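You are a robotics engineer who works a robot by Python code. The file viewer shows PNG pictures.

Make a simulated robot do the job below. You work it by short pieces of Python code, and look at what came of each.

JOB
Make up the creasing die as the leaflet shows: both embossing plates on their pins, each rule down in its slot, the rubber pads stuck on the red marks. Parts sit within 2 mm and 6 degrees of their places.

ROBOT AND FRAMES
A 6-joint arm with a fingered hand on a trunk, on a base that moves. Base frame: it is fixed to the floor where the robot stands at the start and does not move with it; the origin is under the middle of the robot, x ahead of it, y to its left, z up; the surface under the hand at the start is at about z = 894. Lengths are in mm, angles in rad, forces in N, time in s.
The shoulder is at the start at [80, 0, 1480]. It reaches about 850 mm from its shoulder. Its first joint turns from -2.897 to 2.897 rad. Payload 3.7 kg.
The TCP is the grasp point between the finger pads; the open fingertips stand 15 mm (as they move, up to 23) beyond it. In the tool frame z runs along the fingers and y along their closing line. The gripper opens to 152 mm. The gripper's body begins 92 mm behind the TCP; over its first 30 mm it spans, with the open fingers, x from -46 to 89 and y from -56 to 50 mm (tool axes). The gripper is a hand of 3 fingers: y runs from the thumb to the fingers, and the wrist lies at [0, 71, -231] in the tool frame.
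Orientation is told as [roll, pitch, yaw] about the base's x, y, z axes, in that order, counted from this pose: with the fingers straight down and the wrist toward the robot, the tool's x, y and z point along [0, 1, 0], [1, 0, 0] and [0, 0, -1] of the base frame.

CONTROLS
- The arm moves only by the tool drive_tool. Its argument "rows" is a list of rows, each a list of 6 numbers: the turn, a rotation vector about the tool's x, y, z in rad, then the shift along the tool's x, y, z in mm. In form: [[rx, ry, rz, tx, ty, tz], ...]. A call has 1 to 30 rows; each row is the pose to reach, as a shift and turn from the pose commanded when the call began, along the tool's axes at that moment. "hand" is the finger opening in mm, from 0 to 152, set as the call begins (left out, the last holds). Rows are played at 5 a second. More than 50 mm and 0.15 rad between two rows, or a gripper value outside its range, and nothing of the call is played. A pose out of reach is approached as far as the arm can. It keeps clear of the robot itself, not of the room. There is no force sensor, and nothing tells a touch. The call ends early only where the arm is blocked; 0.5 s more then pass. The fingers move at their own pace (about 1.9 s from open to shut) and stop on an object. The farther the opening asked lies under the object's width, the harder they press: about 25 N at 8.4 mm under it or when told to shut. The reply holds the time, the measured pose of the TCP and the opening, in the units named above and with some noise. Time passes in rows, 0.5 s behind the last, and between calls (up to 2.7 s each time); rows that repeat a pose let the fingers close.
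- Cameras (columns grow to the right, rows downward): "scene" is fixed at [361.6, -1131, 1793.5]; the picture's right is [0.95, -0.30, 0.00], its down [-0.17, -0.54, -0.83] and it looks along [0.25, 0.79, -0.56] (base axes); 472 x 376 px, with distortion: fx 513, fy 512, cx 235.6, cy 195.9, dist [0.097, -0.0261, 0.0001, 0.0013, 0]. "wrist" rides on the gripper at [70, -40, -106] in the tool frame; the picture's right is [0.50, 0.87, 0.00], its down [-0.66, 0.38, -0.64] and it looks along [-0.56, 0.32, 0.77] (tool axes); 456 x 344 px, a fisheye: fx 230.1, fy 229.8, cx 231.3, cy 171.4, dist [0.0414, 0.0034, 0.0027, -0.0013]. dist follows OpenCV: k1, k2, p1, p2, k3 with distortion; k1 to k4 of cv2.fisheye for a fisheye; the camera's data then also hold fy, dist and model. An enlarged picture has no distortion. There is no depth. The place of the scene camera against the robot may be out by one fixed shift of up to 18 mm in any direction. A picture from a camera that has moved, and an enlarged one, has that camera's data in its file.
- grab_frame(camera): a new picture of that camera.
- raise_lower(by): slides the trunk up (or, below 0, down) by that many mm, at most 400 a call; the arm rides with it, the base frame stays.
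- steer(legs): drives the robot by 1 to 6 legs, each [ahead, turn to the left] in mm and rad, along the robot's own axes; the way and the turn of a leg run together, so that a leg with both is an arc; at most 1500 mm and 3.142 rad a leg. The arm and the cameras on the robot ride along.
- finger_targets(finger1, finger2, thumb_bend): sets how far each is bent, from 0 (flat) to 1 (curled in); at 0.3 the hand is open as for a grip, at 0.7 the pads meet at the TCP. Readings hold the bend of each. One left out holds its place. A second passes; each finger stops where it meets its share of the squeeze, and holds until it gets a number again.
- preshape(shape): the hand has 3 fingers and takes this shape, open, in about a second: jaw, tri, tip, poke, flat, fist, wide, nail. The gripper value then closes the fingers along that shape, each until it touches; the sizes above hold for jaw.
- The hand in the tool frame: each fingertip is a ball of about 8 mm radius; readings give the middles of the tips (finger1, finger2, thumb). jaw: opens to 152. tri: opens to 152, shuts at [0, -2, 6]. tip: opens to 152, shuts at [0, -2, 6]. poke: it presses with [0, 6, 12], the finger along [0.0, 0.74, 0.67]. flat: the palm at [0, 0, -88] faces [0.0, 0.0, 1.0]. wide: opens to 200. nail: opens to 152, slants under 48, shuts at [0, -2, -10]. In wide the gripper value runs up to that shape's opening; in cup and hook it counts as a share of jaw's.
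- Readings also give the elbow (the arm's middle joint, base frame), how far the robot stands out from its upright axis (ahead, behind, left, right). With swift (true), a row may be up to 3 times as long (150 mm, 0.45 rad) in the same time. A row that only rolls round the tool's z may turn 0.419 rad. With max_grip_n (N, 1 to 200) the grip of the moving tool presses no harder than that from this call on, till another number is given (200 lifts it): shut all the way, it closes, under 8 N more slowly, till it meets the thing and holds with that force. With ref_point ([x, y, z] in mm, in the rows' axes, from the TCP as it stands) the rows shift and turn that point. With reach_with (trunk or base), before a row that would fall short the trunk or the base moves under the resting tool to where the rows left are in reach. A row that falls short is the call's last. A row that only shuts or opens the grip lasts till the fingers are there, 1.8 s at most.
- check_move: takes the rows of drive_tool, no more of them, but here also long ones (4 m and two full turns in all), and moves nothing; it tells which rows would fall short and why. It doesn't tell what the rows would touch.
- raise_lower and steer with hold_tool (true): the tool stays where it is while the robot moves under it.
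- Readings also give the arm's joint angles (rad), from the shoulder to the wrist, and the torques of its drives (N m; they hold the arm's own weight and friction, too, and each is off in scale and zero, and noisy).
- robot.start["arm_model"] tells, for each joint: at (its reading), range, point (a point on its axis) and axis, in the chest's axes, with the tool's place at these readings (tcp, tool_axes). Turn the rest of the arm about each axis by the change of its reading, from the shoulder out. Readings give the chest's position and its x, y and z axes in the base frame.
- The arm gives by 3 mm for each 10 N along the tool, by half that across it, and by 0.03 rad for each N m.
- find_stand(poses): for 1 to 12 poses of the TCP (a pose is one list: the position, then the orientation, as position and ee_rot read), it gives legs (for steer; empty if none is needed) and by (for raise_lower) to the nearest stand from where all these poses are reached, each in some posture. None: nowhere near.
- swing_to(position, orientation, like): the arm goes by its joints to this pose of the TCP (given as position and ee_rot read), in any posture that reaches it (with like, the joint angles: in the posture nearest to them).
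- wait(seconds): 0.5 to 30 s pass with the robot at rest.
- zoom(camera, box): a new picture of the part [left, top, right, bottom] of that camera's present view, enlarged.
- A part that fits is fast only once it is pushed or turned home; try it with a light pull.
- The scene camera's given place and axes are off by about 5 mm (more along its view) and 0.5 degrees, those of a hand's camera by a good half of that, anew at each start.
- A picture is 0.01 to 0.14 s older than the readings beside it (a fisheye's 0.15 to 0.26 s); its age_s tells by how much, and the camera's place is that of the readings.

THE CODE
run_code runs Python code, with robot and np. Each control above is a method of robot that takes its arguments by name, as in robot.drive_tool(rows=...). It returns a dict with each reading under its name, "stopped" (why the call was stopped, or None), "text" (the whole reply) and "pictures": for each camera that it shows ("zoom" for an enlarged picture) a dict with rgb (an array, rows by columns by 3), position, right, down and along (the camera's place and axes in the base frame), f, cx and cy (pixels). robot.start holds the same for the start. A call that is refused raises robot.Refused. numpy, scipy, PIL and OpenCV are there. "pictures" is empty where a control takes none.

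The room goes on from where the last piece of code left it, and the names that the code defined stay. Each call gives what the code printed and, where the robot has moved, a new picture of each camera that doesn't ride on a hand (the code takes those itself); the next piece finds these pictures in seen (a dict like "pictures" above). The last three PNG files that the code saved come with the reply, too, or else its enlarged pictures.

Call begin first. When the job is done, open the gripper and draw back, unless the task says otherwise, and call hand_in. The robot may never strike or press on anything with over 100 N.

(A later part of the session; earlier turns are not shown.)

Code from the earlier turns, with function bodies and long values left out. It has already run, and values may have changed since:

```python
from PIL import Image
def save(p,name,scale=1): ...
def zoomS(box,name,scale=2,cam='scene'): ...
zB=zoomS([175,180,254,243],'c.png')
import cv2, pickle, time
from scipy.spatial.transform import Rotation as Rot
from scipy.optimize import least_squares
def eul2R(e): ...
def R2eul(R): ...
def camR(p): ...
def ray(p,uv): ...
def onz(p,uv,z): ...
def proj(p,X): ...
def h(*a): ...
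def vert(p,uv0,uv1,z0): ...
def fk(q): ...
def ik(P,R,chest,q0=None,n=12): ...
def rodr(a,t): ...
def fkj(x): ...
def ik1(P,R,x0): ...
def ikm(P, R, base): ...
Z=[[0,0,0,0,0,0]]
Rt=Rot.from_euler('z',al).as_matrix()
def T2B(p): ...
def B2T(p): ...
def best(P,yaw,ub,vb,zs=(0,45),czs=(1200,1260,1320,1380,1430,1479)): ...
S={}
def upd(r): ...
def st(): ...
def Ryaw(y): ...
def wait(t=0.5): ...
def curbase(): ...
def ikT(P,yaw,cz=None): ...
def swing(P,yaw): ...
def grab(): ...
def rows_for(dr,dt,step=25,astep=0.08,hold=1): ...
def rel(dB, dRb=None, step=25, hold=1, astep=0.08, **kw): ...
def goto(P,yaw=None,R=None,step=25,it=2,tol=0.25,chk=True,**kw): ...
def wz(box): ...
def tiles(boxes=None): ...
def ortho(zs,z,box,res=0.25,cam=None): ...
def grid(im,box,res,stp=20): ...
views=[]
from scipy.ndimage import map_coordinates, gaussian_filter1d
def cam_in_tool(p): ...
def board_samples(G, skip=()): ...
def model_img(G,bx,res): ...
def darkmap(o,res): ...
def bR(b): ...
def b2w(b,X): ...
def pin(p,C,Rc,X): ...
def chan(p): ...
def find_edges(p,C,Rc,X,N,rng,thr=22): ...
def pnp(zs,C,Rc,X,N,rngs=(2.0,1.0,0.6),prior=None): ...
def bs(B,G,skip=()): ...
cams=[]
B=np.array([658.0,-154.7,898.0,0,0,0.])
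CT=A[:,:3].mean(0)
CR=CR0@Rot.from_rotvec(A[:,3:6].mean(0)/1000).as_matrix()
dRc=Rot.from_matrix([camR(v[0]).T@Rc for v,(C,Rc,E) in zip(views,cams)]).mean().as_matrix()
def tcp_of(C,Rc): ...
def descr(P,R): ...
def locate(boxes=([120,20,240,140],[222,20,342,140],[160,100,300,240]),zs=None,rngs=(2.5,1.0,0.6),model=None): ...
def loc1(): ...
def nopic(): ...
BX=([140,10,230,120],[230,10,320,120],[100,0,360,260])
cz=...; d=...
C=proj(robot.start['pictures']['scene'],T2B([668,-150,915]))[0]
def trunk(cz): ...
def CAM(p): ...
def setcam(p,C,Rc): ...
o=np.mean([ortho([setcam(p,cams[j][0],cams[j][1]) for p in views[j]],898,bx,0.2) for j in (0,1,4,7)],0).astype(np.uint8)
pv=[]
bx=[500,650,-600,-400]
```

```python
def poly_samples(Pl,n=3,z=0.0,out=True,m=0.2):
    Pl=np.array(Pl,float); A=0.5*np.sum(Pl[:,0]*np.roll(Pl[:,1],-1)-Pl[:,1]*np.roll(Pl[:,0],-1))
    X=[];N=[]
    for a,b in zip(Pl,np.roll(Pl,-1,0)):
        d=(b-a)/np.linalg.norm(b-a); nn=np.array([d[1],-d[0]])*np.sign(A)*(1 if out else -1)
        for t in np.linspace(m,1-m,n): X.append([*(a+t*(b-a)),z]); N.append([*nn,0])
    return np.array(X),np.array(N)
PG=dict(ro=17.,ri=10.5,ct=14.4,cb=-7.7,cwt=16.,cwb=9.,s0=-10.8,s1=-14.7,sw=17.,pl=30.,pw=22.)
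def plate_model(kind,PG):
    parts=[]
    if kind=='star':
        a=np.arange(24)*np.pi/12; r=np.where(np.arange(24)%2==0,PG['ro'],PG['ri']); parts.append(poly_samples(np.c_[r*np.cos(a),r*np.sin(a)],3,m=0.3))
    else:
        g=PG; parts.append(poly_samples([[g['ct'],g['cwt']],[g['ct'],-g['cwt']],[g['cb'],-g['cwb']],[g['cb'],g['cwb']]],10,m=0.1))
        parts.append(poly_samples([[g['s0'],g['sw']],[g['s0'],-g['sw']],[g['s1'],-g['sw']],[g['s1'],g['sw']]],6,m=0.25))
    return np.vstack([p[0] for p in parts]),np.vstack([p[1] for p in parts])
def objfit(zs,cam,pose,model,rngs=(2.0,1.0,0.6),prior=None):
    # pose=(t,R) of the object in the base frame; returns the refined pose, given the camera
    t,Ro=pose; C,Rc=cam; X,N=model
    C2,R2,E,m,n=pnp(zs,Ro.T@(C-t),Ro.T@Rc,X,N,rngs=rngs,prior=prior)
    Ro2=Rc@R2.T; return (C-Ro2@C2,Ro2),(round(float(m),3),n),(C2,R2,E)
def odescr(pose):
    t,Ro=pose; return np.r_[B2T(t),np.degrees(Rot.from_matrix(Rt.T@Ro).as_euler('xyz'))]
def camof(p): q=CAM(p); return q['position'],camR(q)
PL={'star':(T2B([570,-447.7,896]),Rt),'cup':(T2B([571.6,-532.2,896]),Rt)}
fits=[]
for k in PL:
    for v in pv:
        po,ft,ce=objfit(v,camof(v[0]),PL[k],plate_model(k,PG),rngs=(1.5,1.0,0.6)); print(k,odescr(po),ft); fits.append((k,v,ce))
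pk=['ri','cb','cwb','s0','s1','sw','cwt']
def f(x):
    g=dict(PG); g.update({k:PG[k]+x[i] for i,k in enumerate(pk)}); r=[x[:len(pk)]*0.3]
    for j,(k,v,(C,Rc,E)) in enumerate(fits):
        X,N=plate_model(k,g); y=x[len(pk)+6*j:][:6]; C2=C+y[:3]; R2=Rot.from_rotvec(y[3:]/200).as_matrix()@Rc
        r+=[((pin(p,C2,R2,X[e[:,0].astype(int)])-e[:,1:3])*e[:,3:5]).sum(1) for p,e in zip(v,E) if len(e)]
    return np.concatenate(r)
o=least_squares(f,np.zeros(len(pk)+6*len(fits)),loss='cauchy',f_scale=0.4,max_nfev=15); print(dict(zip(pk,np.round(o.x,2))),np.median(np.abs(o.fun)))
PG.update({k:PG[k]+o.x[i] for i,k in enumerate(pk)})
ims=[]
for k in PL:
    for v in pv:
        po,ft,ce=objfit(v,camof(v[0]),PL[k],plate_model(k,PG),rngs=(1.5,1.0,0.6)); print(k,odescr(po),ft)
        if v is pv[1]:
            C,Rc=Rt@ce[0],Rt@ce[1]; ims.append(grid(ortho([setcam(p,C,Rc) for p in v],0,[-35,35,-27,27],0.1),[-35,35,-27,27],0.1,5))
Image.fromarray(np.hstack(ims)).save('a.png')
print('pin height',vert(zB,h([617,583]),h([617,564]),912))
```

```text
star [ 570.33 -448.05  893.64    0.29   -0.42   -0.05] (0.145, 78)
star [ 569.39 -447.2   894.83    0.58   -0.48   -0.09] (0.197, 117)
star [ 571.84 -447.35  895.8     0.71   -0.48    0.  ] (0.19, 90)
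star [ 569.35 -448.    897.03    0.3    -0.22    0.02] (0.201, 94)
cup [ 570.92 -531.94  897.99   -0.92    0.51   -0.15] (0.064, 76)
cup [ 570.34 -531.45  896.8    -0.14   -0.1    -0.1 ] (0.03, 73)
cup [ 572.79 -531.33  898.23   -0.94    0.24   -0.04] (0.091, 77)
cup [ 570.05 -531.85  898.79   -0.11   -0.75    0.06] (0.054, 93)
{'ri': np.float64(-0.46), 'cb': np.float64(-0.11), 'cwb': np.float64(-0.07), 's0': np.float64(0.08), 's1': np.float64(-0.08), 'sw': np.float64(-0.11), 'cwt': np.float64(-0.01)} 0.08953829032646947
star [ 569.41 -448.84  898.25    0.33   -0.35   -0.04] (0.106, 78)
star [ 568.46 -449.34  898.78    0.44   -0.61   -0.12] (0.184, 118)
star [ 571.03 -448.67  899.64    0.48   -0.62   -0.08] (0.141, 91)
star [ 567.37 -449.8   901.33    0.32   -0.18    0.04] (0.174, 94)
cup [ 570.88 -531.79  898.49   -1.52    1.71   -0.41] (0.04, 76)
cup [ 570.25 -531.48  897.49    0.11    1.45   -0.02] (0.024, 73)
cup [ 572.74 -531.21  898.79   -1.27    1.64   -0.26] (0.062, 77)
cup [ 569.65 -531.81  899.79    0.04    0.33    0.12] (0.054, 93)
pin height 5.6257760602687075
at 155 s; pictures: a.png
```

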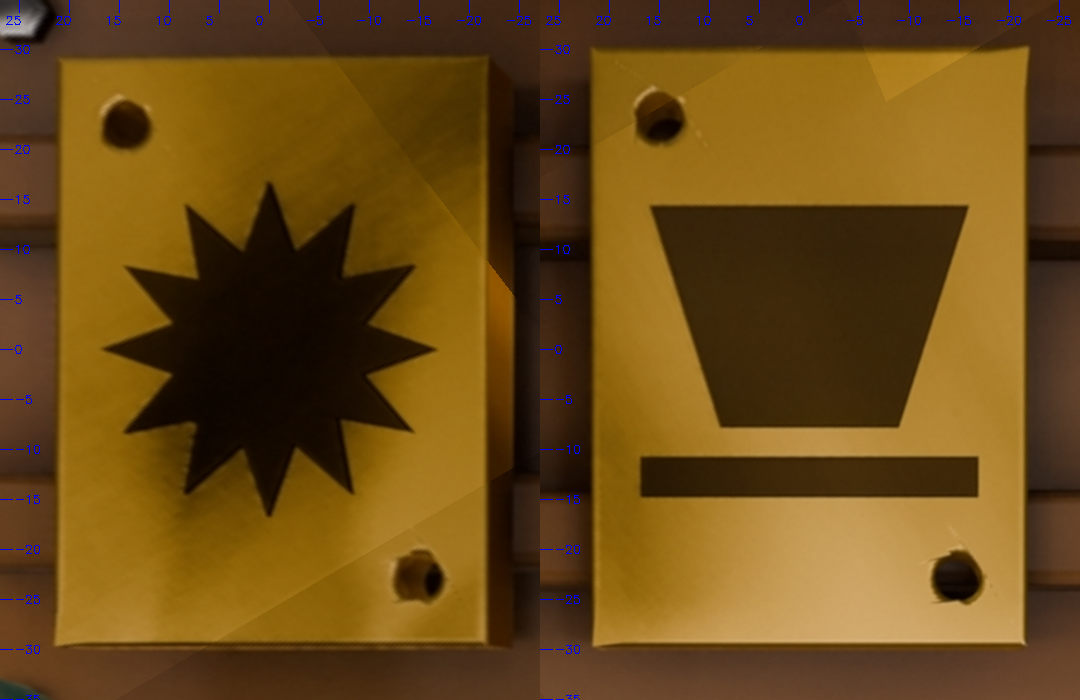

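```python
PG=dict(ro=17.2,ri=10.4,ct=14.4,cb=-7.8,cwt=16.,cwb=9.,s0=-10.8,s1=-14.8,sw=17.,pl=30.,pw=22.,ez=0.3,hr=2.45)
def plate_model(kind,PG,outline=True):
    g=PG; parts=[]
    if kind=='star':
        a=np.arange(24)*np.pi/12; r=np.where(np.arange(24)%2==0,g['ro'],g['ri']); parts.append(poly_samples(np.c_[r*np.cos(a),r*np.sin(a)],3,m=0.3,z=g['ez']))
    else:
        parts.append(poly_samples([[g['ct'],g['cwt']],[g['ct'],-g['cwt']],[g['cb'],-g['cwb']],[g['cb'],g['cwb']]],10,m=0.1,z=g['ez']))
        parts.append(poly_samples([[g['s0'],g['sw']],[g['s0'],-g['sw']],[g['s1'],-g['sw']],[g['s1'],g['sw']]],6,m=0.25,z=g['ez']))
    a=np.arange(12)*np.pi/6; n=np.c_[np.cos(a),np.sin(a),0*a]
    for s in (1,-1): parts.append((n*g['hr']+[23*s,15*s,0],n))
    if outline: parts.append(poly_samples([[g['pl'],g['pw']],[g['pl'],-g['pw']],[-g['pl'],-g['pw']],[-g['pl'],g['pw']]],14,m=0.06,out=False))
    return np.vstack([p[0] for p in parts]),np.vstack([p[1] for p in parts])
for rep in range(2):
  fits=[]
  for k in PL:
    for v in pv:
        po,ft,ce=objfit(v,camof(v[0]),PL[k],plate_model(k,PG),rngs=(1.5,1.0,0.6)); fits.append((k,v,ce))
        if rep: print(k,odescr(po),ft)
  pk=['ro','ri','ct','cb','cwb','s0','s1','sw','cwt','ez','hr','pl','pw']
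  wp=np.array([0.2]*11+[5,5])
  def f(x):
    g=dict(PG); g.update({k:PG[k]+x[i] for i,k in enumerate(pk)}); r=[x[:len(pk)]*wp]
    for j,(k,v,(C,Rc,E)) in enumerate(fits):
        X,N=plate_model(k,g); y=x[len(pk)+6*j:][:6]; C2=C+y[:3]; R2=Rot.from_rotvec(y[3:]/200).as_matrix()@Rc
        r+=[((pin(p,C2,R2,X[e[:,0].astype(int)])-e[:,1:3])*e[:,3:5]).sum(1) for p,e in zip(v,E) if len(e)]
    return np.concatenate(r)
  o=least_squares(f,np.zeros(len(pk)+6*len(fits)),loss='cauchy',f_scale=0.4,max_nfev=15)
  PG.update({k:float(PG[k]+o.x[i]) for i,k in enumerate(pk)}); print({k:round(v,2) for k,v in PG.items()},np.median(np.abs(o.fun)))
```

```text
{'ro': 17.28, 'ri': 10.17, 'ct': 14.2, 'cb': -8.09, 'cwt': 16.19, 'cwb': 9.04, 's0': -11.02, 's1': -15.1, 'sw': 17.09, 'pl': 29.8, 'pw': 21.9, 'ez': 0.56, 'hr': 2.48} 0.14955727323144988
star [ 569.73 -448.53  896.07    0.53   -0.97   -0.11] (0.134, 170)
star [ 569.15 -447.86  895.47    0.     -0.6    -0.19] (0.232, 221)
star [ 571.53 -447.89  896.84    0.13   -0.81   -0.16] (0.147, 192)
star [ 569.   -448.33  897.3    -0.16   -0.39   -0.06] (0.163, 210)
cup [ 571.39 -532.06  896.68    0.13    0.89   -0.1 ] (0.122, 166)
cup [ 570.91 -531.35  895.16    0.79    0.1     0.07] (0.082, 177)
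cup [ 573.21 -531.4   897.23    0.5     0.92    0.01] (0.095, 132)
cup [ 570.67 -531.78  897.61    0.38    0.07    0.11] (0.149, 198)
{'ro': 17.28, 'ri': 10.16, 'ct': 14.19, 'cb': -8.09, 'cwt': 16.19, 'cwb': 9.05, 's0': -11.02, 's1': -15.1, 'sw': 17.09, 'pl': 29.79, 'pw': 21.89, 'ez': 0.56, 'hr': 2.48} 0.15193453000295856
at 155 s; pictures: none, as the robot has not moved
```

```python
def bendR(R): return float(0.5+(46.3-R)/189)
def fing(Rf,Rth,w=0.5):
    r=upd(robot.finger_targets(finger1=bendR(Rf),finger2=bendR(Rf),thumb_bend=bendR(Rth)))
    if w: r=wait(w)
    print('tips',r['fingertips'],r['bend']); return r
SC=robot.start['pictures']['scene']
def szoom(P,name=None,w=79,scale=2):
    c=proj(SC,T2B(P)+[2,-4,10])[0]; hh=int(w*0.8); b=[int(c[0]-w/2),int(c[1]-hh/2)]
    z=robot.zoom(camera='scene',box=[b[0],b[1],b[0]+w,b[1]+hh])['pictures']['zoom']
    if name: save(z,name,scale)
    return z
PB=([150,70,310,230],[180,110,290,220])
def plate_rel(k,guess,boxes=PB):
    # the plate as seen from the hand; camera orientation taken from the readings
    zs=tiles(boxes); cam=camof(zs[0]); po,ft,ce=objfit(zs,cam,guess,plate_model(k,PG),rngs=(2.5,1.2,0.6),prior=np.array([.02,.02,.02,.3,.3,.02]))
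    P,R=tcp_of(*cam); S['zs']=zs
    return po,ft,P,R
upd(robot.drive_tool(rows=Z,max_grip_n=14))
fing(52,25)
goto([570,-460.5,925],90,it=1); wait(1)
po,ft,P,R=plate_rel('star',(T2B([570,-448,896.5]),Rt)); print(odescr(po),ft,descr(P,R),'tcp-plate',B2T(P-po[0]))
save(S['zs'][0],'a.png',2); szoom([570,-455,905],'b.png')
```

```text
tips [[54.4, 30.9, 9.1], [-54.0, 30.9, 9.6], [-0.2, -33.7, 10.9]] [0.41, 0.41, 0.62]
[ 570.13 -448.16  896.31    0.37    0.11   -0.13] (0.241, 228) [ 570.38 -461.91  923.83    0.03    0.16   89.87] tcp-plate [  0.24 -13.76  27.52]
at 159 s; pictures: scene, a.png, b.png
```

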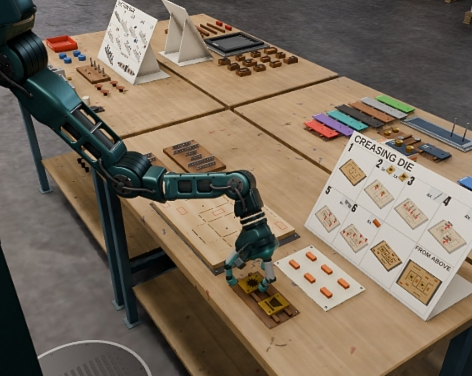

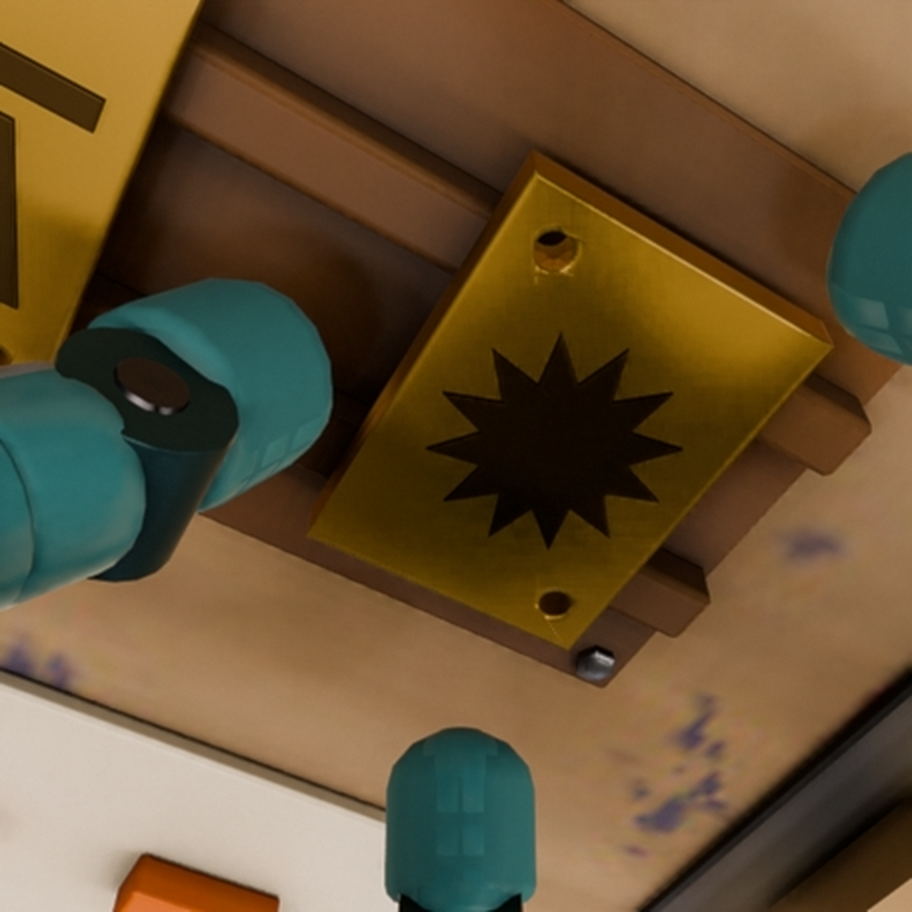

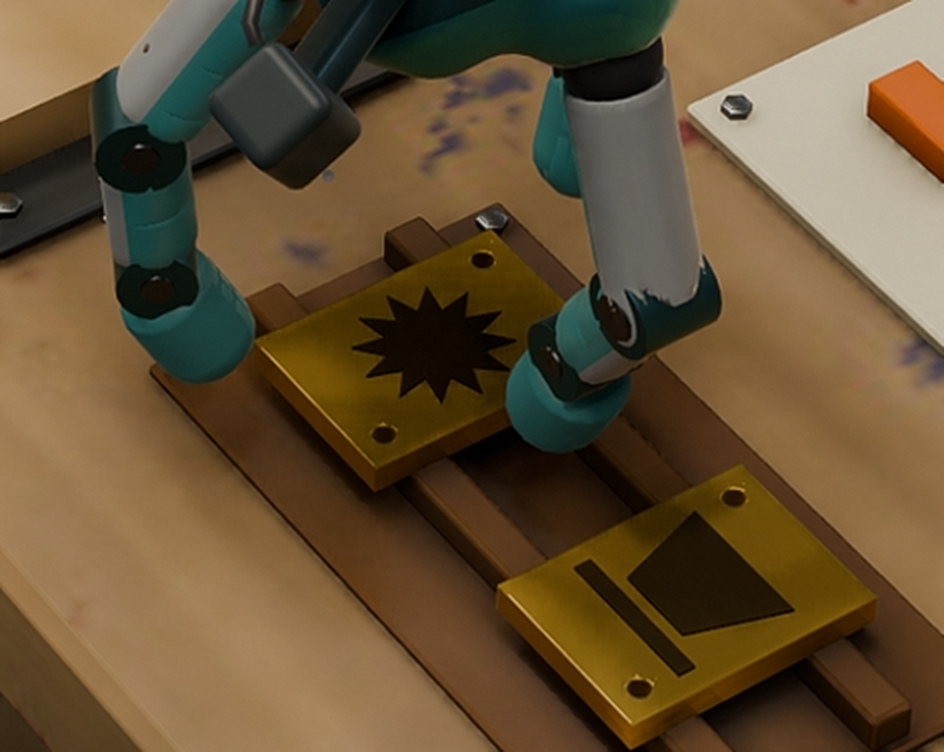

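```python
r=wait(2); print(r['fingertips'],r['bend'])
def tipfit(i,tip=None,show=None):
    # cone of rays that graze the tip's round end: direction and half angle (tool frame)
    tip=np.array(S['r']['fingertips'][i] if tip is None else tip,float)
    p0=dict(robot.start['pictures']['scene']) ; pf=dict(f=230.1,fy=229.8,cx=231.3,cy=171.4,dist=[0.0414,0.0034,0.0027,-0.0013],model='fisheye',position=CT,right=CR[:,0],down=CR[:,1],along=CR[:,2])
    c=proj(pf,tip)[0]; z=wz([c[0]-38,c[1]-38,c[0]+38,c[1]+38]); q=setcam(z,CT,CR)
    a=np.asarray(z['rgb'],np.float32); m=cv2.GaussianBlur(a[...,1]-a[...,0],(0,0),1.0)
    cc=proj(q,tip)[0]; rad=np.array([-tip[0],-tip[1],0]); rad/=np.linalg.norm(rad)
    d=proj(q,tip+rad*0.7+[0,0,0.7])[0]-cc; a0=np.arctan2(d[1],d[0]); pts=[]
    for t in a0+np.radians(np.arange(-75,76,5)):
        s=np.arange(20,230,0.5); P=cc+s[:,None]*[np.cos(t),np.sin(t)]; v=map_coordinates(m,[P[:,1],P[:,0]],order=1,cval=50); j=np.where(v<0)[0]
        if len(j): pts.append(P[j[0]])
    D=ray(q,np.array(pts)); n=np.linalg.lstsq(D,np.ones(len(D)),rcond=None)[0]; ang=np.arccos(1/np.linalg.norm(n)); n/=np.linalg.norm(n)
    if show is not None:
        im=np.array(z['rgb'],np.uint8).copy()
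        for P in pts: cv2.circle(im,(int(P[0]),int(P[1])),2,(255,0,0),-1)
        show.append(im)
    return n,ang
sh=[]
for i in range(3):
    n,ang=tipfit(i,show=sh)
    print(i,[(rr,CT+n*rr/np.sin(ang)) for rr in (9,9.5,10,10.5)])
Image.fromarray(np.hstack(sh)).save('a.png')
```

```text
[[46.4, 26.7, 6.0], [-44.9, 26.1, 5.8], [0.1, -25.0, 5.9]] [0.47, 0.47, 0.61]
0 [(9, array([51.75, 17.18, -8.69])), (9.5, array([50.76, 20.39, -3.33])), (10, array([49.77, 23.59,  2.03])), (10.5, array([48.78, 26.8 ,  7.39]))]
1 [(9, array([-24.  ,  13.68, -16.27])), (9.5, array([-29.2 ,  16.69, -11.33])), (10, array([-34.4 ,  19.71,  -6.39])), (10.5, array([-39.6 ,  22.72,  -1.45]))]
2 [(9, array([ 10.76, -30.48,  -9.61])), (9.5, array([  7.49, -29.92,  -4.3 ])), (10, array([  4.22, -29.36,   1.02])), (10.5, array([  0.95, -28.8 ,   6.33]))]
at 161 s; pictures: scene, a.png
```

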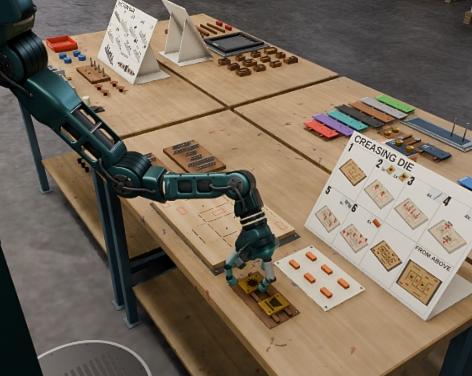

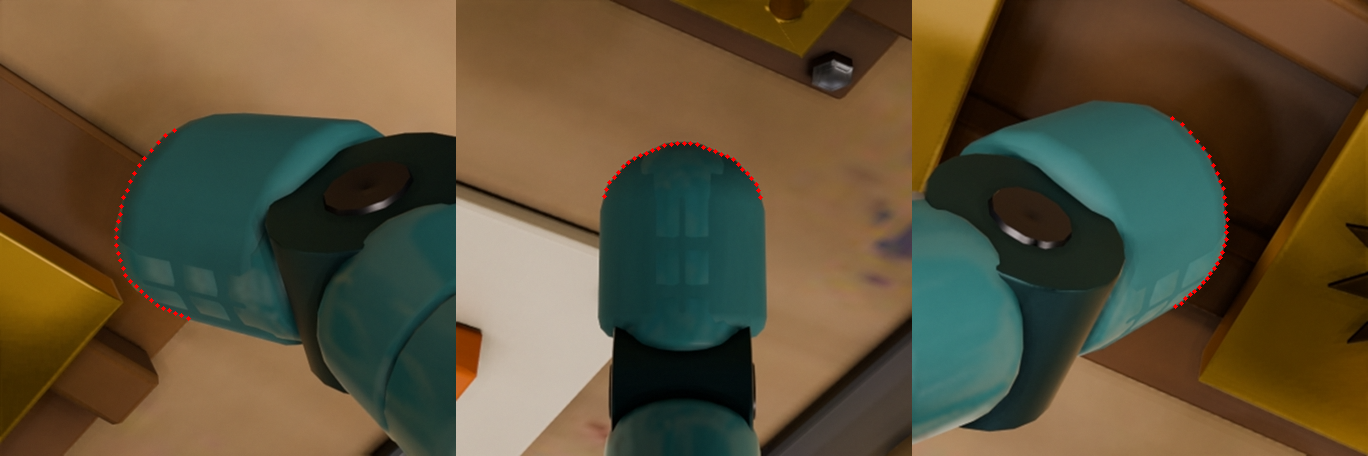

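```python
def plate_approach(k,want=(0,-12.5,6.9)):
    global PLp
    for it in range(4):
        po,ft,P,R=plate_rel(k,PL[k]); PL[k]=po; e=np.array(want)-B2T(P-po[0]); ey=odescr(po)[5]+90-descr(P,R)[5]
        print(odescr(po),ft,'tcp-plate',B2T(P-po[0]),'yaw err %.2f'%ey)
        if np.abs(e).max()<0.65 and it>0: break
        if it<3: rel(e,[0,0,np.radians(ey) if abs(ey)>0.4 else 0],step=6,hold=3)
plate_approach('star')
save(S['zs'][0],'a.png',2); szoom([570,-455,900],'b.png')
```

```text
[ 570.14 -448.12  896.25    0.49   -0.03   -0.13] (0.238, 220) tcp-plate [  0.23 -13.79  27.59] yaw err 0.00
[ 570.85 -448.68  898.47    0.21    0.03    0.07] (0.385, 249) tcp-plate [ -0.73 -11.91   6.2 ] yaw err 0.06
[ 570.03 -447.88  897.19    0.25   -0.02   -0.09] (0.409, 243) tcp-plate [  0.19 -12.57   7.1 ] yaw err -0.03
at 164 s; pictures: scene, a.png, b.png
```

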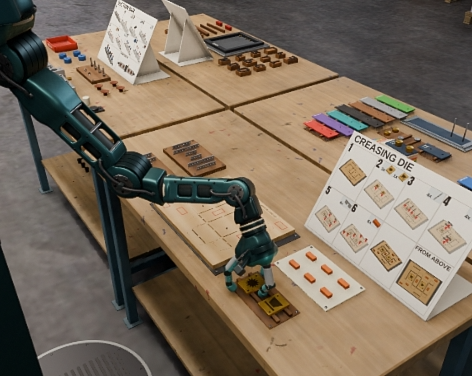

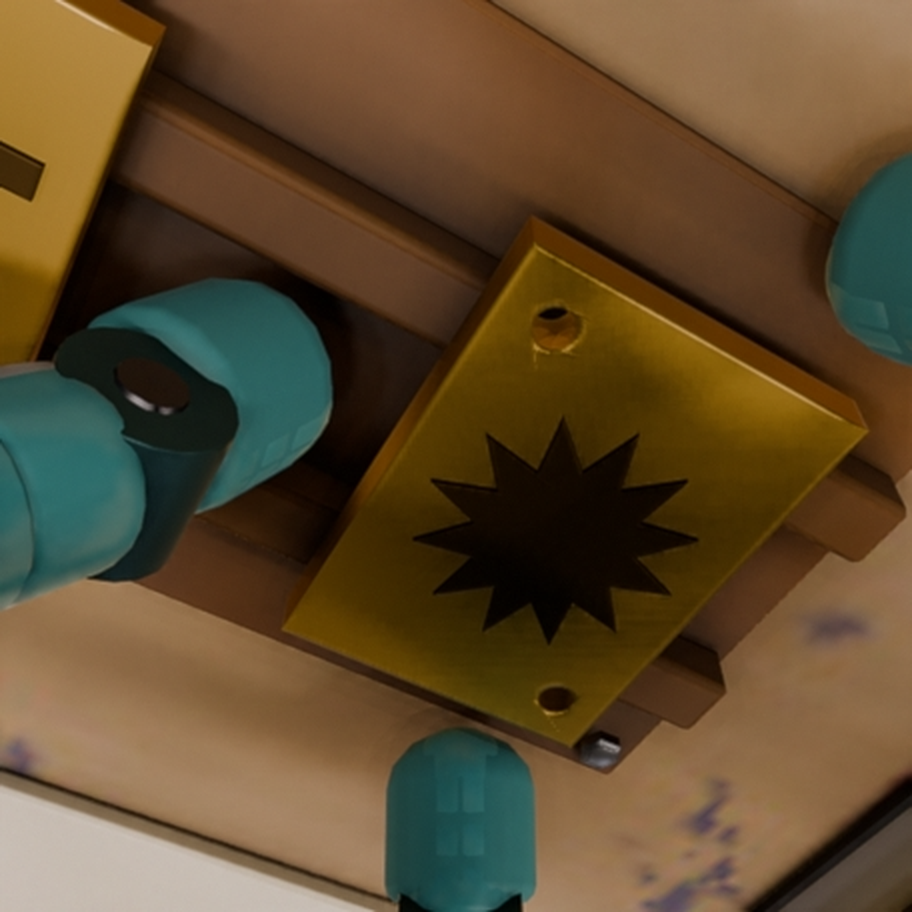

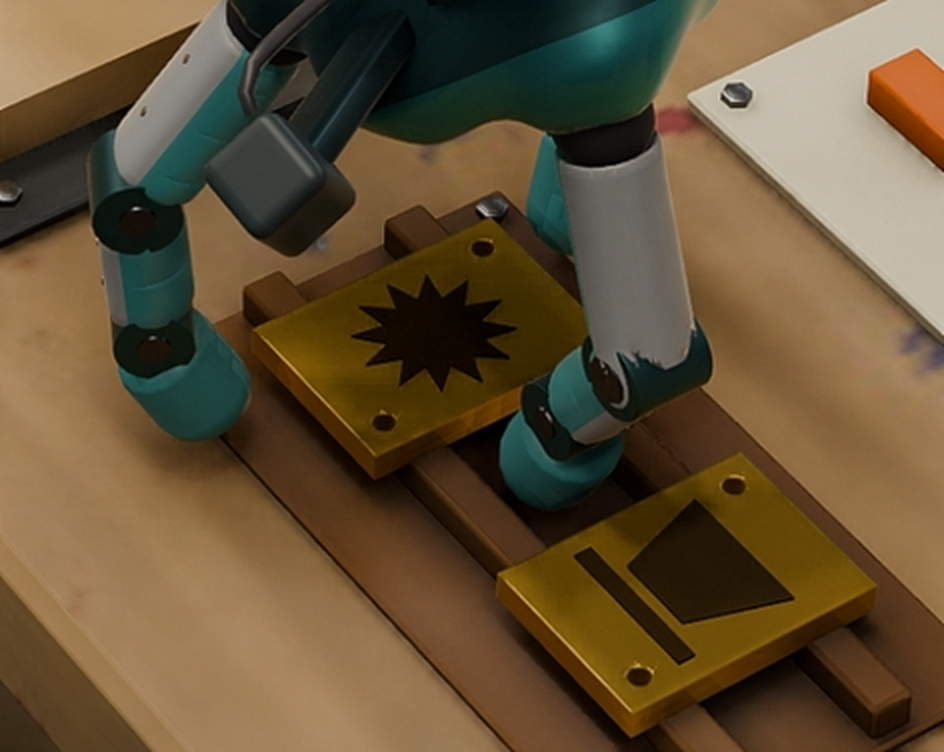

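```python
def inhand(k,guess=None):
    g=PL[k] if guess is None else (S['P']+S['R']@guess[0],S['R']@guess[1])
    zs=tiles(PB); cam=camof(zs[0]); P,R=tcp_of(*cam)
    if guess is not None: g=(P+R@guess[0],R@guess[1])
    po,ft,ce=objfit(zs,cam,g,plate_model(k,PG),rngs=(2.5,1.2,0.6),prior=np.array([.02,.02,.02,.05,.05,.02])); S['zs']=zs
    ih=(R.T@(po[0]-P),R.T@po[1]); print('plate',odescr(po),ft,'in hand',ih[0]); return ih
for Rf,Rh in [(46,19.5),(43.5,17),(40.5,14.5),(38,12.5)]:
    fing(Rf,Rh,1.0); ih=inhand('star')
save(S['zs'][0],'a.png',2); szoom([570,-455,900],'b.png')
```

```text
tips [[40.5, 22.8, 6.0], [-40.4, 22.9, 6.2], [0.0, -20.0, 6.2]] [0.5, 0.5, 0.64]
plate [ 570.07 -447.8   897.12    0.28    0.19    0.02] (0.378, 231) in hand [ 0.15 12.66  7.15]
tips [[39.0, 22.0, 5.6], [-39.8, 21.8, 5.5], [-0.4, -18.2, 6.0]] [0.51, 0.51, 0.65]
plate [ 570.08 -447.78  897.07    0.22    0.15    0.02] (0.347, 227) in hand [ 0.14 12.68  7.2 ]
tips [[35.8, 21.7, 6.3], [-36.1, 20.9, 6.1], [-0.2, -16.5, 6.6]] [0.52, 0.52, 0.67]
plate [ 569.6  -448.08  896.93    0.37    0.08   -0.12] (0.312, 221) in hand [ 0.71 12.33  7.26]
tips [[36.4, 20.5, 7.3], [-36.6, 20.6, 6.6], [0.2, -13.1, 5.3]] [0.52, 0.52, 0.67]
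plate [ 569.63 -446.25  897.12   -0.11   -0.01   -0.11] (0.272, 220) in hand [ 0.57 14.39  7.19]
at 172 s; pictures: scene, a.png, b.png
```

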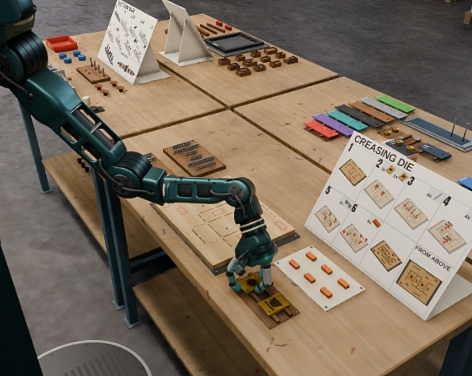

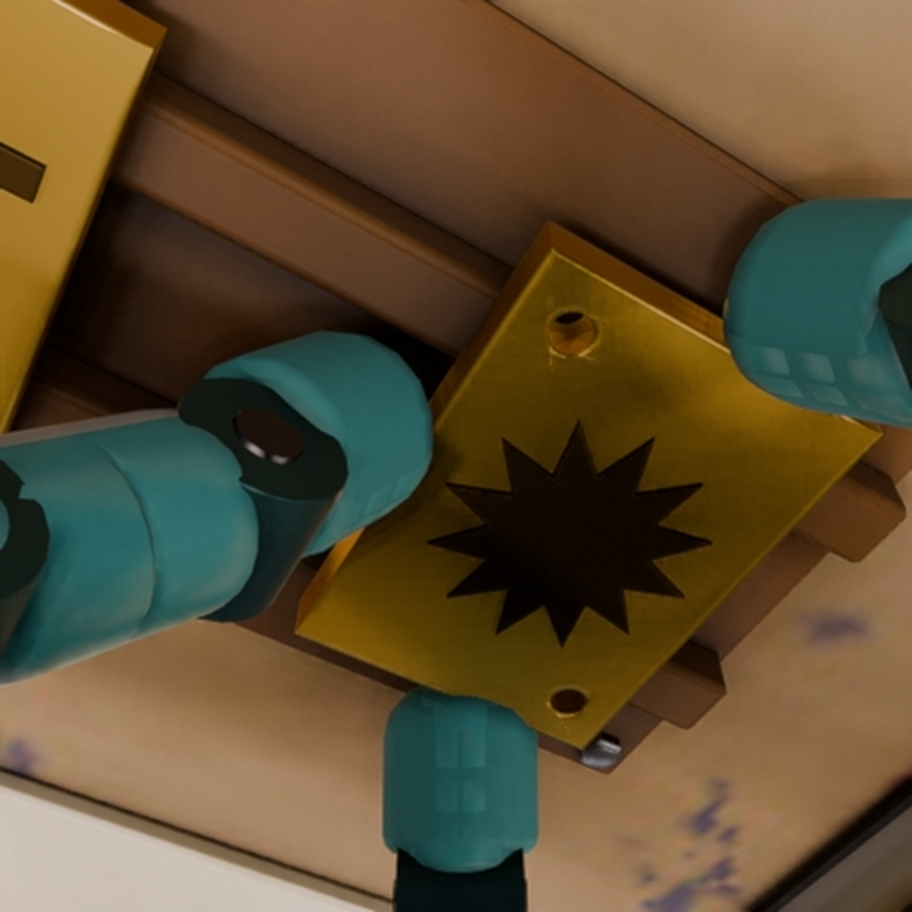

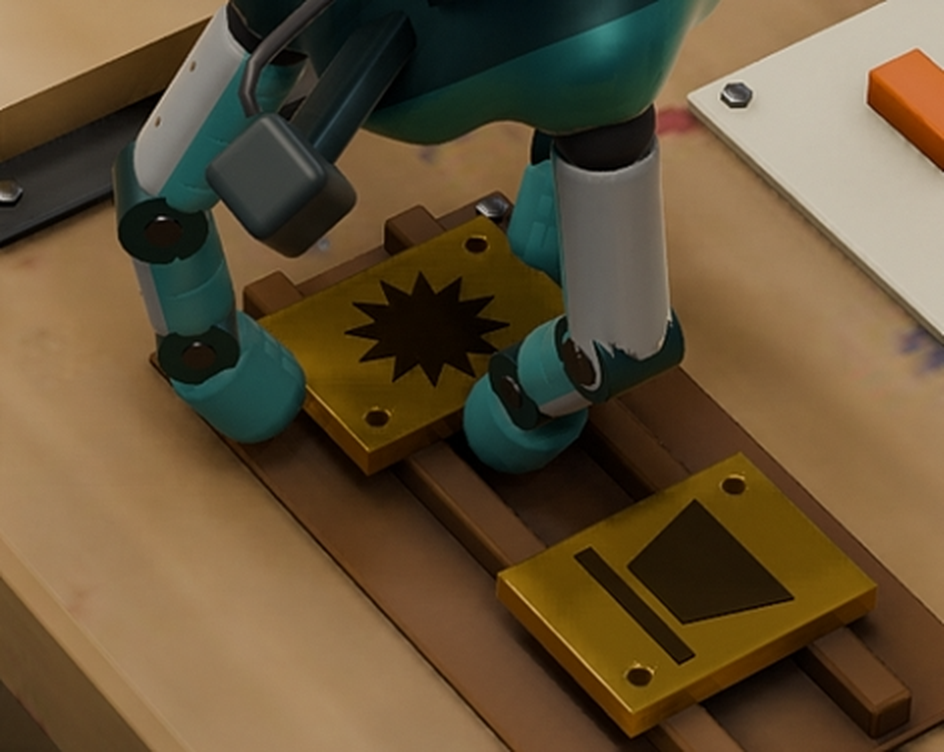

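```python
upd(robot.finger_targets(finger1=bendR(33),finger2=bendR(33))); r=wait(1); print(r['fingertips'],r['bend']); ih=inhand('star',ih)
rel([0,0,4],step=2,hold=2); ih=inhand('star',ih); print(S['r']['fingertips'])
wait(3); ih=inhand('star',ih)
save(S['zs'][0],'a.png',2); szoom([570,-455,900],'b.png')
```

```text
[[36.4, 20.5, 7.3], [-36.6, 20.6, 6.6], [0.2, -14.6, 6.6]] [0.52, 0.52, 0.67]
plate [ 569.8  -446.6   896.96    0.33    0.04    0.17] (0.288, 216) in hand [ 0.31 13.63  7.77]
plate [ 570.58 -446.62  899.      4.29   -1.05    0.2 ] (0.304, 192) in hand [-0.15 13.77  9.52]
[[36.4, 20.5, 7.3], [-36.6, 20.6, 6.6], [0.2, -14.6, 6.6]]
plate [ 570.61 -446.7   898.97    4.9    -1.08    0.19] (0.276, 192) in hand [-0.19 13.81  9.65]
at 177 s; pictures: scene, a.png, b.png
```

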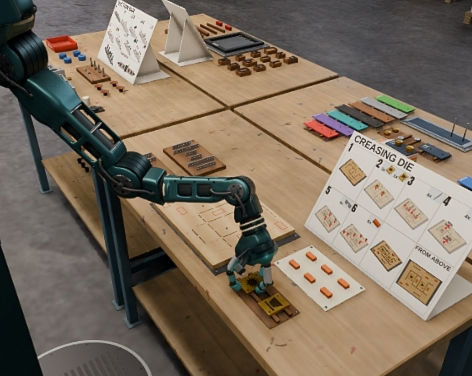

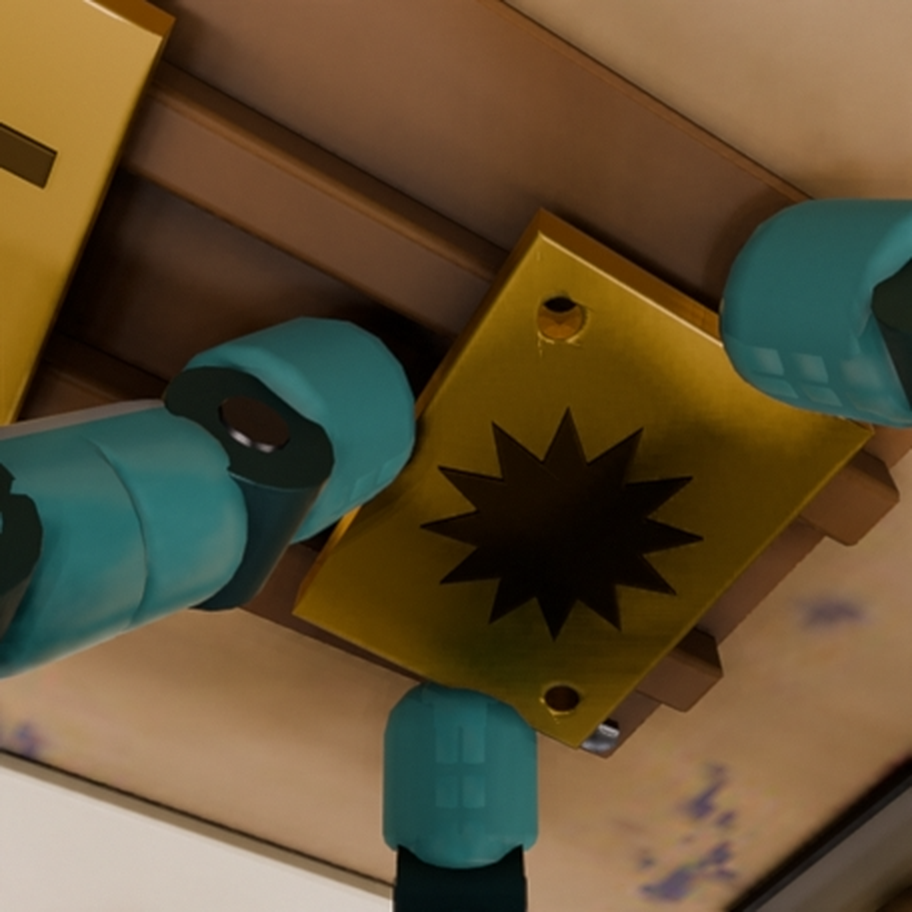

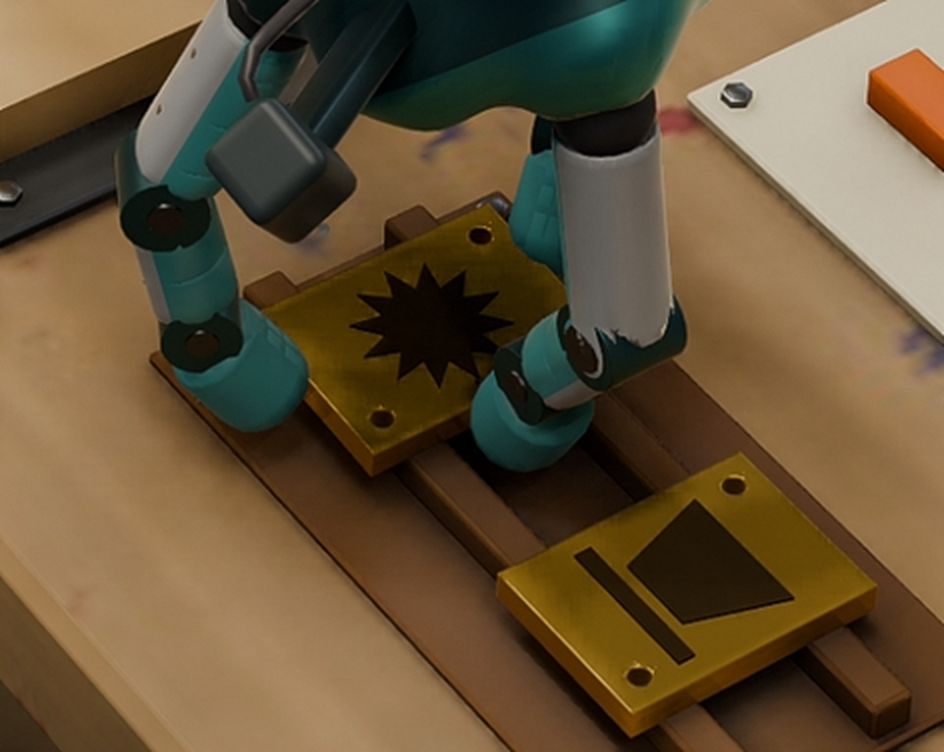

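```python
rel([0,0,-4],step=2,hold=2)
fing(48,24,2.0)
plate_approach('star',want=(0,-19.0,5.6))
for Rf,Rh in [(43.5,11),(30,6.5)]:
    fing(Rf,Rh,1.5); ih=inhand('star')
rel([0,0,4],step=2,hold=2); ih=inhand('star',ih); print(S['r']['fingertips'])
wait(3); ih=inhand('star',ih)
save(S['zs'][0],'a.png',2); szoom([570,-455,900],'b.png')
```

```text
tips [[41.8, 24.1, 6.3], [-41.4, 23.9, 6.3], [0.4, -26.7, 5.9]] [0.49, 0.49, 0.61]
[ 569.77 -448.19  896.47    0.16    0.14    0.41] (0.329, 246) tcp-plate [  0.41 -13.64   6.61] yaw err 0.39
[ 569.23 -446.44  897.63    0.2     0.26    0.43] (0.309, 254) tcp-plate [  0.68 -18.86   5.37] yaw err 0.41
[ 569.68 -447.98  897.64    0.41    0.34    0.4 ] (0.276, 254) tcp-plate [  0.46 -18.46   5.13] yaw err -0.06
tips [[38.6, 21.8, 6.1], [-39.4, 21.2, 5.2], [-0.9, -11.3, 6.0]] [0.51, 0.51, 0.68]
plate [ 569.79 -447.76  897.56    0.33    0.1     0.42] (0.252, 236) in hand [ 0.21 18.71  5.26]
tips [[35.3, 20.4, 8.0], [-36.3, 21.1, 8.0], [-0.1, -3.6, 4.1]] [0.52, 0.52, 0.71]
plate [ 567.55 -452.05  902.14    0.6     2.34    3.  ] (0.138, 42) in hand [ 2.54 14.51  0.51]
plate [ 566.09 -449.72  904.28   -1.67    3.57    2.99] (0.218, 45) in hand [ 2.14 15.97  2.08]
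[[35.3, 20.4, 8.0], [-36.3, 21.1, 8.0], [0.0, -2.0, 3.9]]
plate [ 565.18 -450.38  905.92    0.76    5.76    3.76] (0.269, 46) in hand [ 3.19 15.39  0.54]
at 192 s; pictures: scene, a.png, b.png
```

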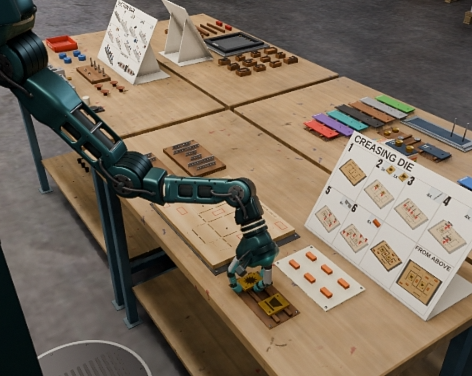

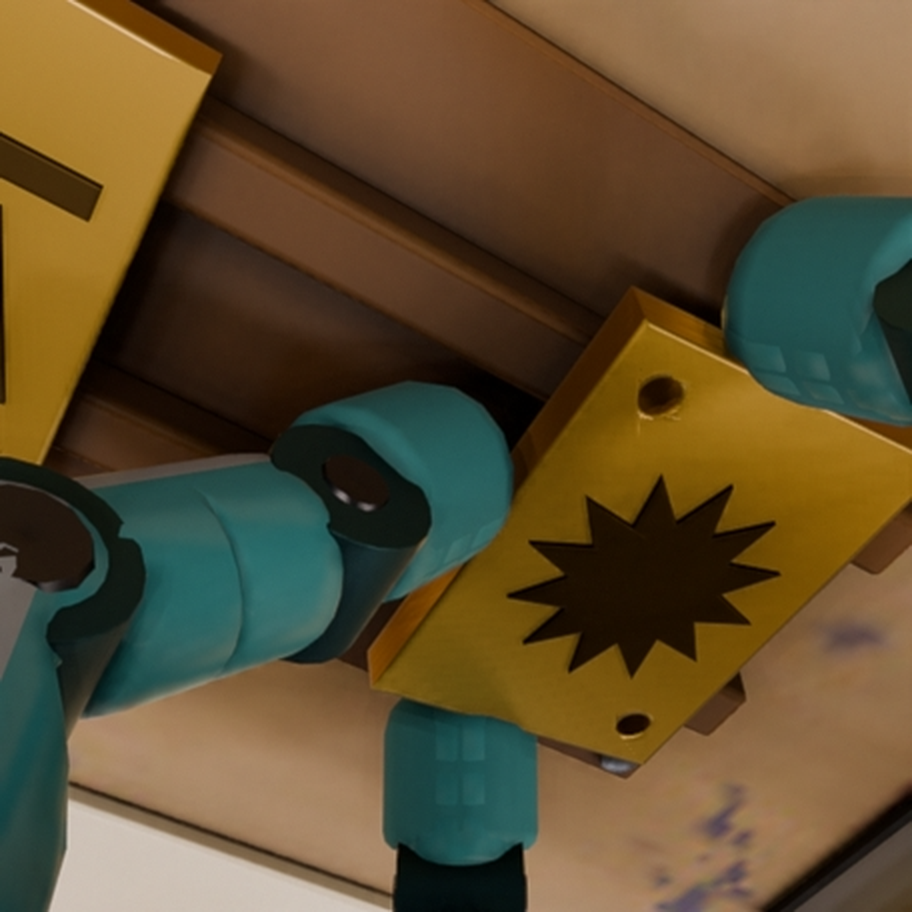

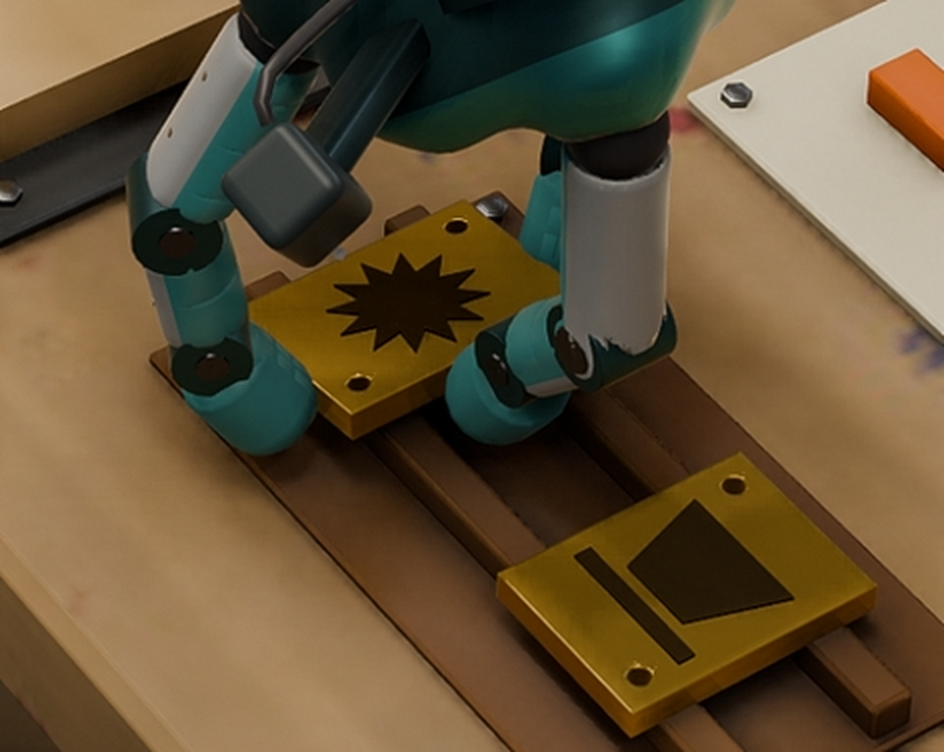

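```python
def multi(k,zs,base,dys=(-6,-3,0,3,6,9),rxs=(-15,0,15)):
    cam=camof(zs[0]); best=None; mod=plate_model(k,PG)
    for dy in dys:
        for rx in rxs:
            g=(base[0]+T2B([0,dy,0]),Rt@Rot.from_euler('x',rx,degrees=True).as_matrix())
            try: po,ft,ce=objfit(zs,cam,g,mod,rngs=(2.5,1.2,0.6),prior=np.array([.02,.02,.02,.05,.05,.02]))
            except Exception as ex: continue
            if best is None or ft[1]>best[1][1]: best=(po,ft)
    return best
zs=tiles(PB); po,ft=multi('star',zs,(T2B([570,-444,900]),Rt)); P,R=tcp_of(*camof(zs[0])); print(odescr(po),ft,R.T@(po[0]-P))
rel([0,0,-4],step=2,hold=2)
fing(42,12,1.0); fing(48,20,1.5)
zs=tiles(PB); po,ft=multi('star',zs,(T2B([570,-444,896.5]),Rt),rxs=(0,)); P,R=tcp_of(*camof(zs[0])); print(odescr(po),ft,R.T@(po[0]-P)); PL['star']=po
save(zs[0],'a.png',2); szoom([570,-455,900],'b.png')
```

```text
[ 567.82 -440.43  900.38   -8.     -0.05    0.77] (0.331, 240) [ 0.45 25.33  6.05]
tips [[37.0, 21.4, 7.7], [-36.5, 20.8, 5.8], [0.3, -12.1, 5.8]] [0.52, 0.52, 0.68]
tips [[42.1, 23.8, 5.6], [-42.2, 23.6, 6.9], [-0.2, -21.7, 5.3]] [0.49, 0.49, 0.63]
[ 567.75 -440.73  897.7     0.4     0.16    0.51] (0.282, 238) [ 0.65 24.51  5.88]
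at 198 s; pictures: scene, a.png, b.png
```

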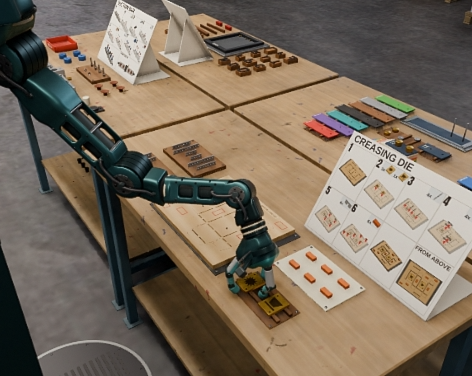

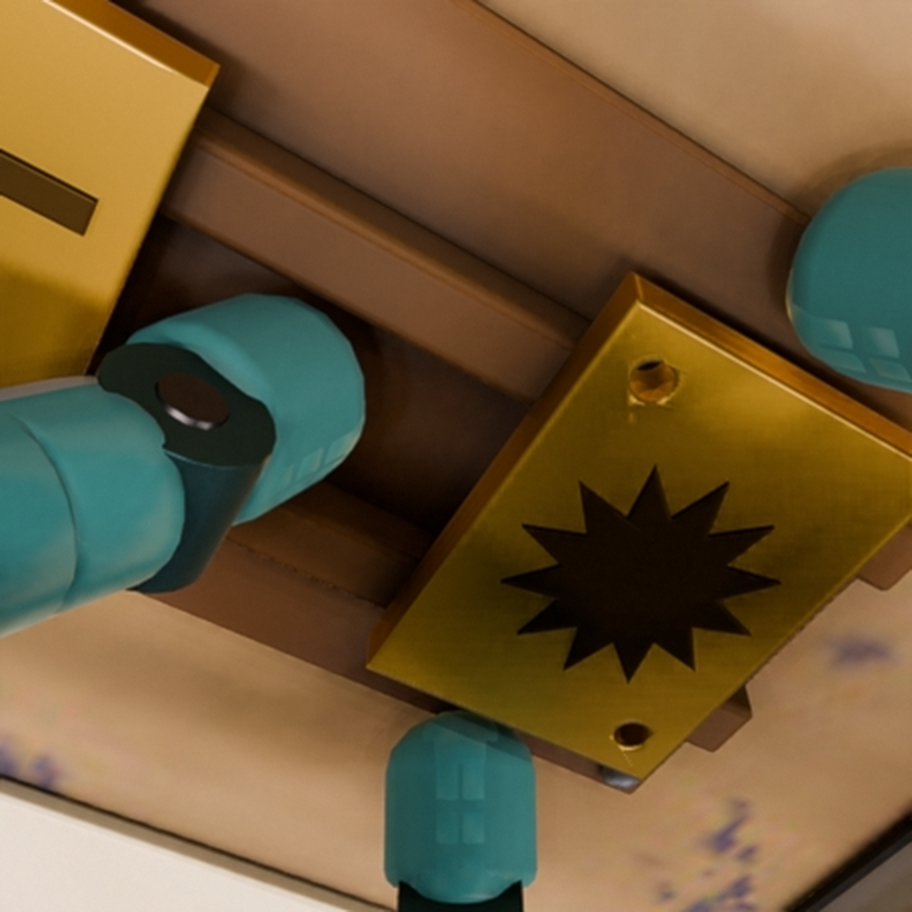

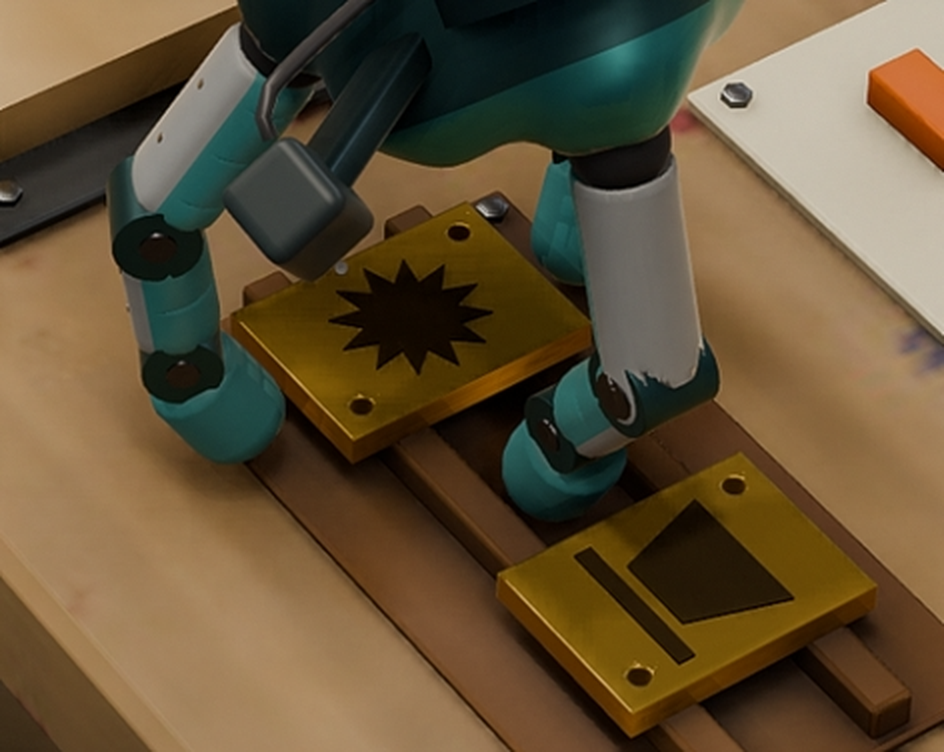

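```python
plate_approach('star',want=(-0.3,-15.0,5.4))
fing(43,15,1.0); ih=inhand('star')
fing(30,13,1.0); ih=inhand('star',ih)
Rh=22-ih[0][1]+5.3-2.0; print(Rh)
upd(robot.finger_targets(thumb_bend=bendR(Rh))); print(wait(1)['fingertips']); ih=inhand('star',ih)
rel([0,0,3],step=2,hold=2); ih=inhand('star',ih)
rel([0,0,3],step=2,hold=2); ih=inhand('star',ih); print(S['r']['fingertips'])
wait(3); ih=inhand('star',ih)
save(S['zs'][0],'a.png',2); szoom([570,-450,900],'b.png')
```

```text
[ 567.75 -440.73  897.69    0.42    0.19    0.49] (0.311, 237) tcp-plate [  0.87 -24.5    5.96] yaw err -0.02
[ 568.99 -441.67  895.86    0.2     0.05    0.42] (0.341, 232) tcp-plate [ -1.05 -14.89   5.12] yaw err -0.03
[ 567.56 -440.99  896.7     0.15    0.07    0.46] (0.381, 238) tcp-plate [  0.42 -14.84   5.01] yaw err -0.02
[ 568.73 -440.81  897.59    0.13    0.18    0.39] (0.341, 237) tcp-plate [ -0.11 -15.39   6.1 ] yaw err -0.04
tips [[39.4, 21.9, 5.9], [-38.8, 21.5, 6.4], [-0.3, -15.3, 5.7]] [0.51, 0.51, 0.66]
plate [ 568.65 -441.    897.62    0.05    0.07    0.32] (0.374, 235) in hand [-0.15 15.22  5.99]
tips [[36.1, 21.1, 8.0], [-36.7, 20.5, 7.3], [0.1, -14.1, 6.6]] [0.52, 0.52, 0.67]
plate [ 568.62 -441.51  896.73    0.11   -0.15    0.09] (0.358, 222) in hand [-0.02 14.69  6.79]
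10.606488206105187
[[36.1, 21.1, 8.0], [-36.7, 20.5, 7.3], [0.2, -13.0, 5.5]]
plate [ 568.58 -441.02  896.72    0.23   -0.08    0.23] (0.343, 208) in hand [-0.07 15.44  6.61]
plate [ 567.45 -441.74  898.82   -1.92   -0.14    0.4 ] (0.362, 223) in hand [-0.05 15.56  7.17]
plate [ 568.94 -440.49  902.27   -1.89   -0.11    0.47] (0.276, 220) in hand [-0.09 15.62  7.27]
[[36.1, 21.1, 8.0], [-36.7, 20.5, 7.3], [0.2, -13.0, 5.5]]
plate [ 568.89 -440.64  902.2    -1.86    0.09    0.51] (0.25, 203) in hand [-0.01 15.56  7.13]
at 211 s; pictures: scene, a.png, b.png
```

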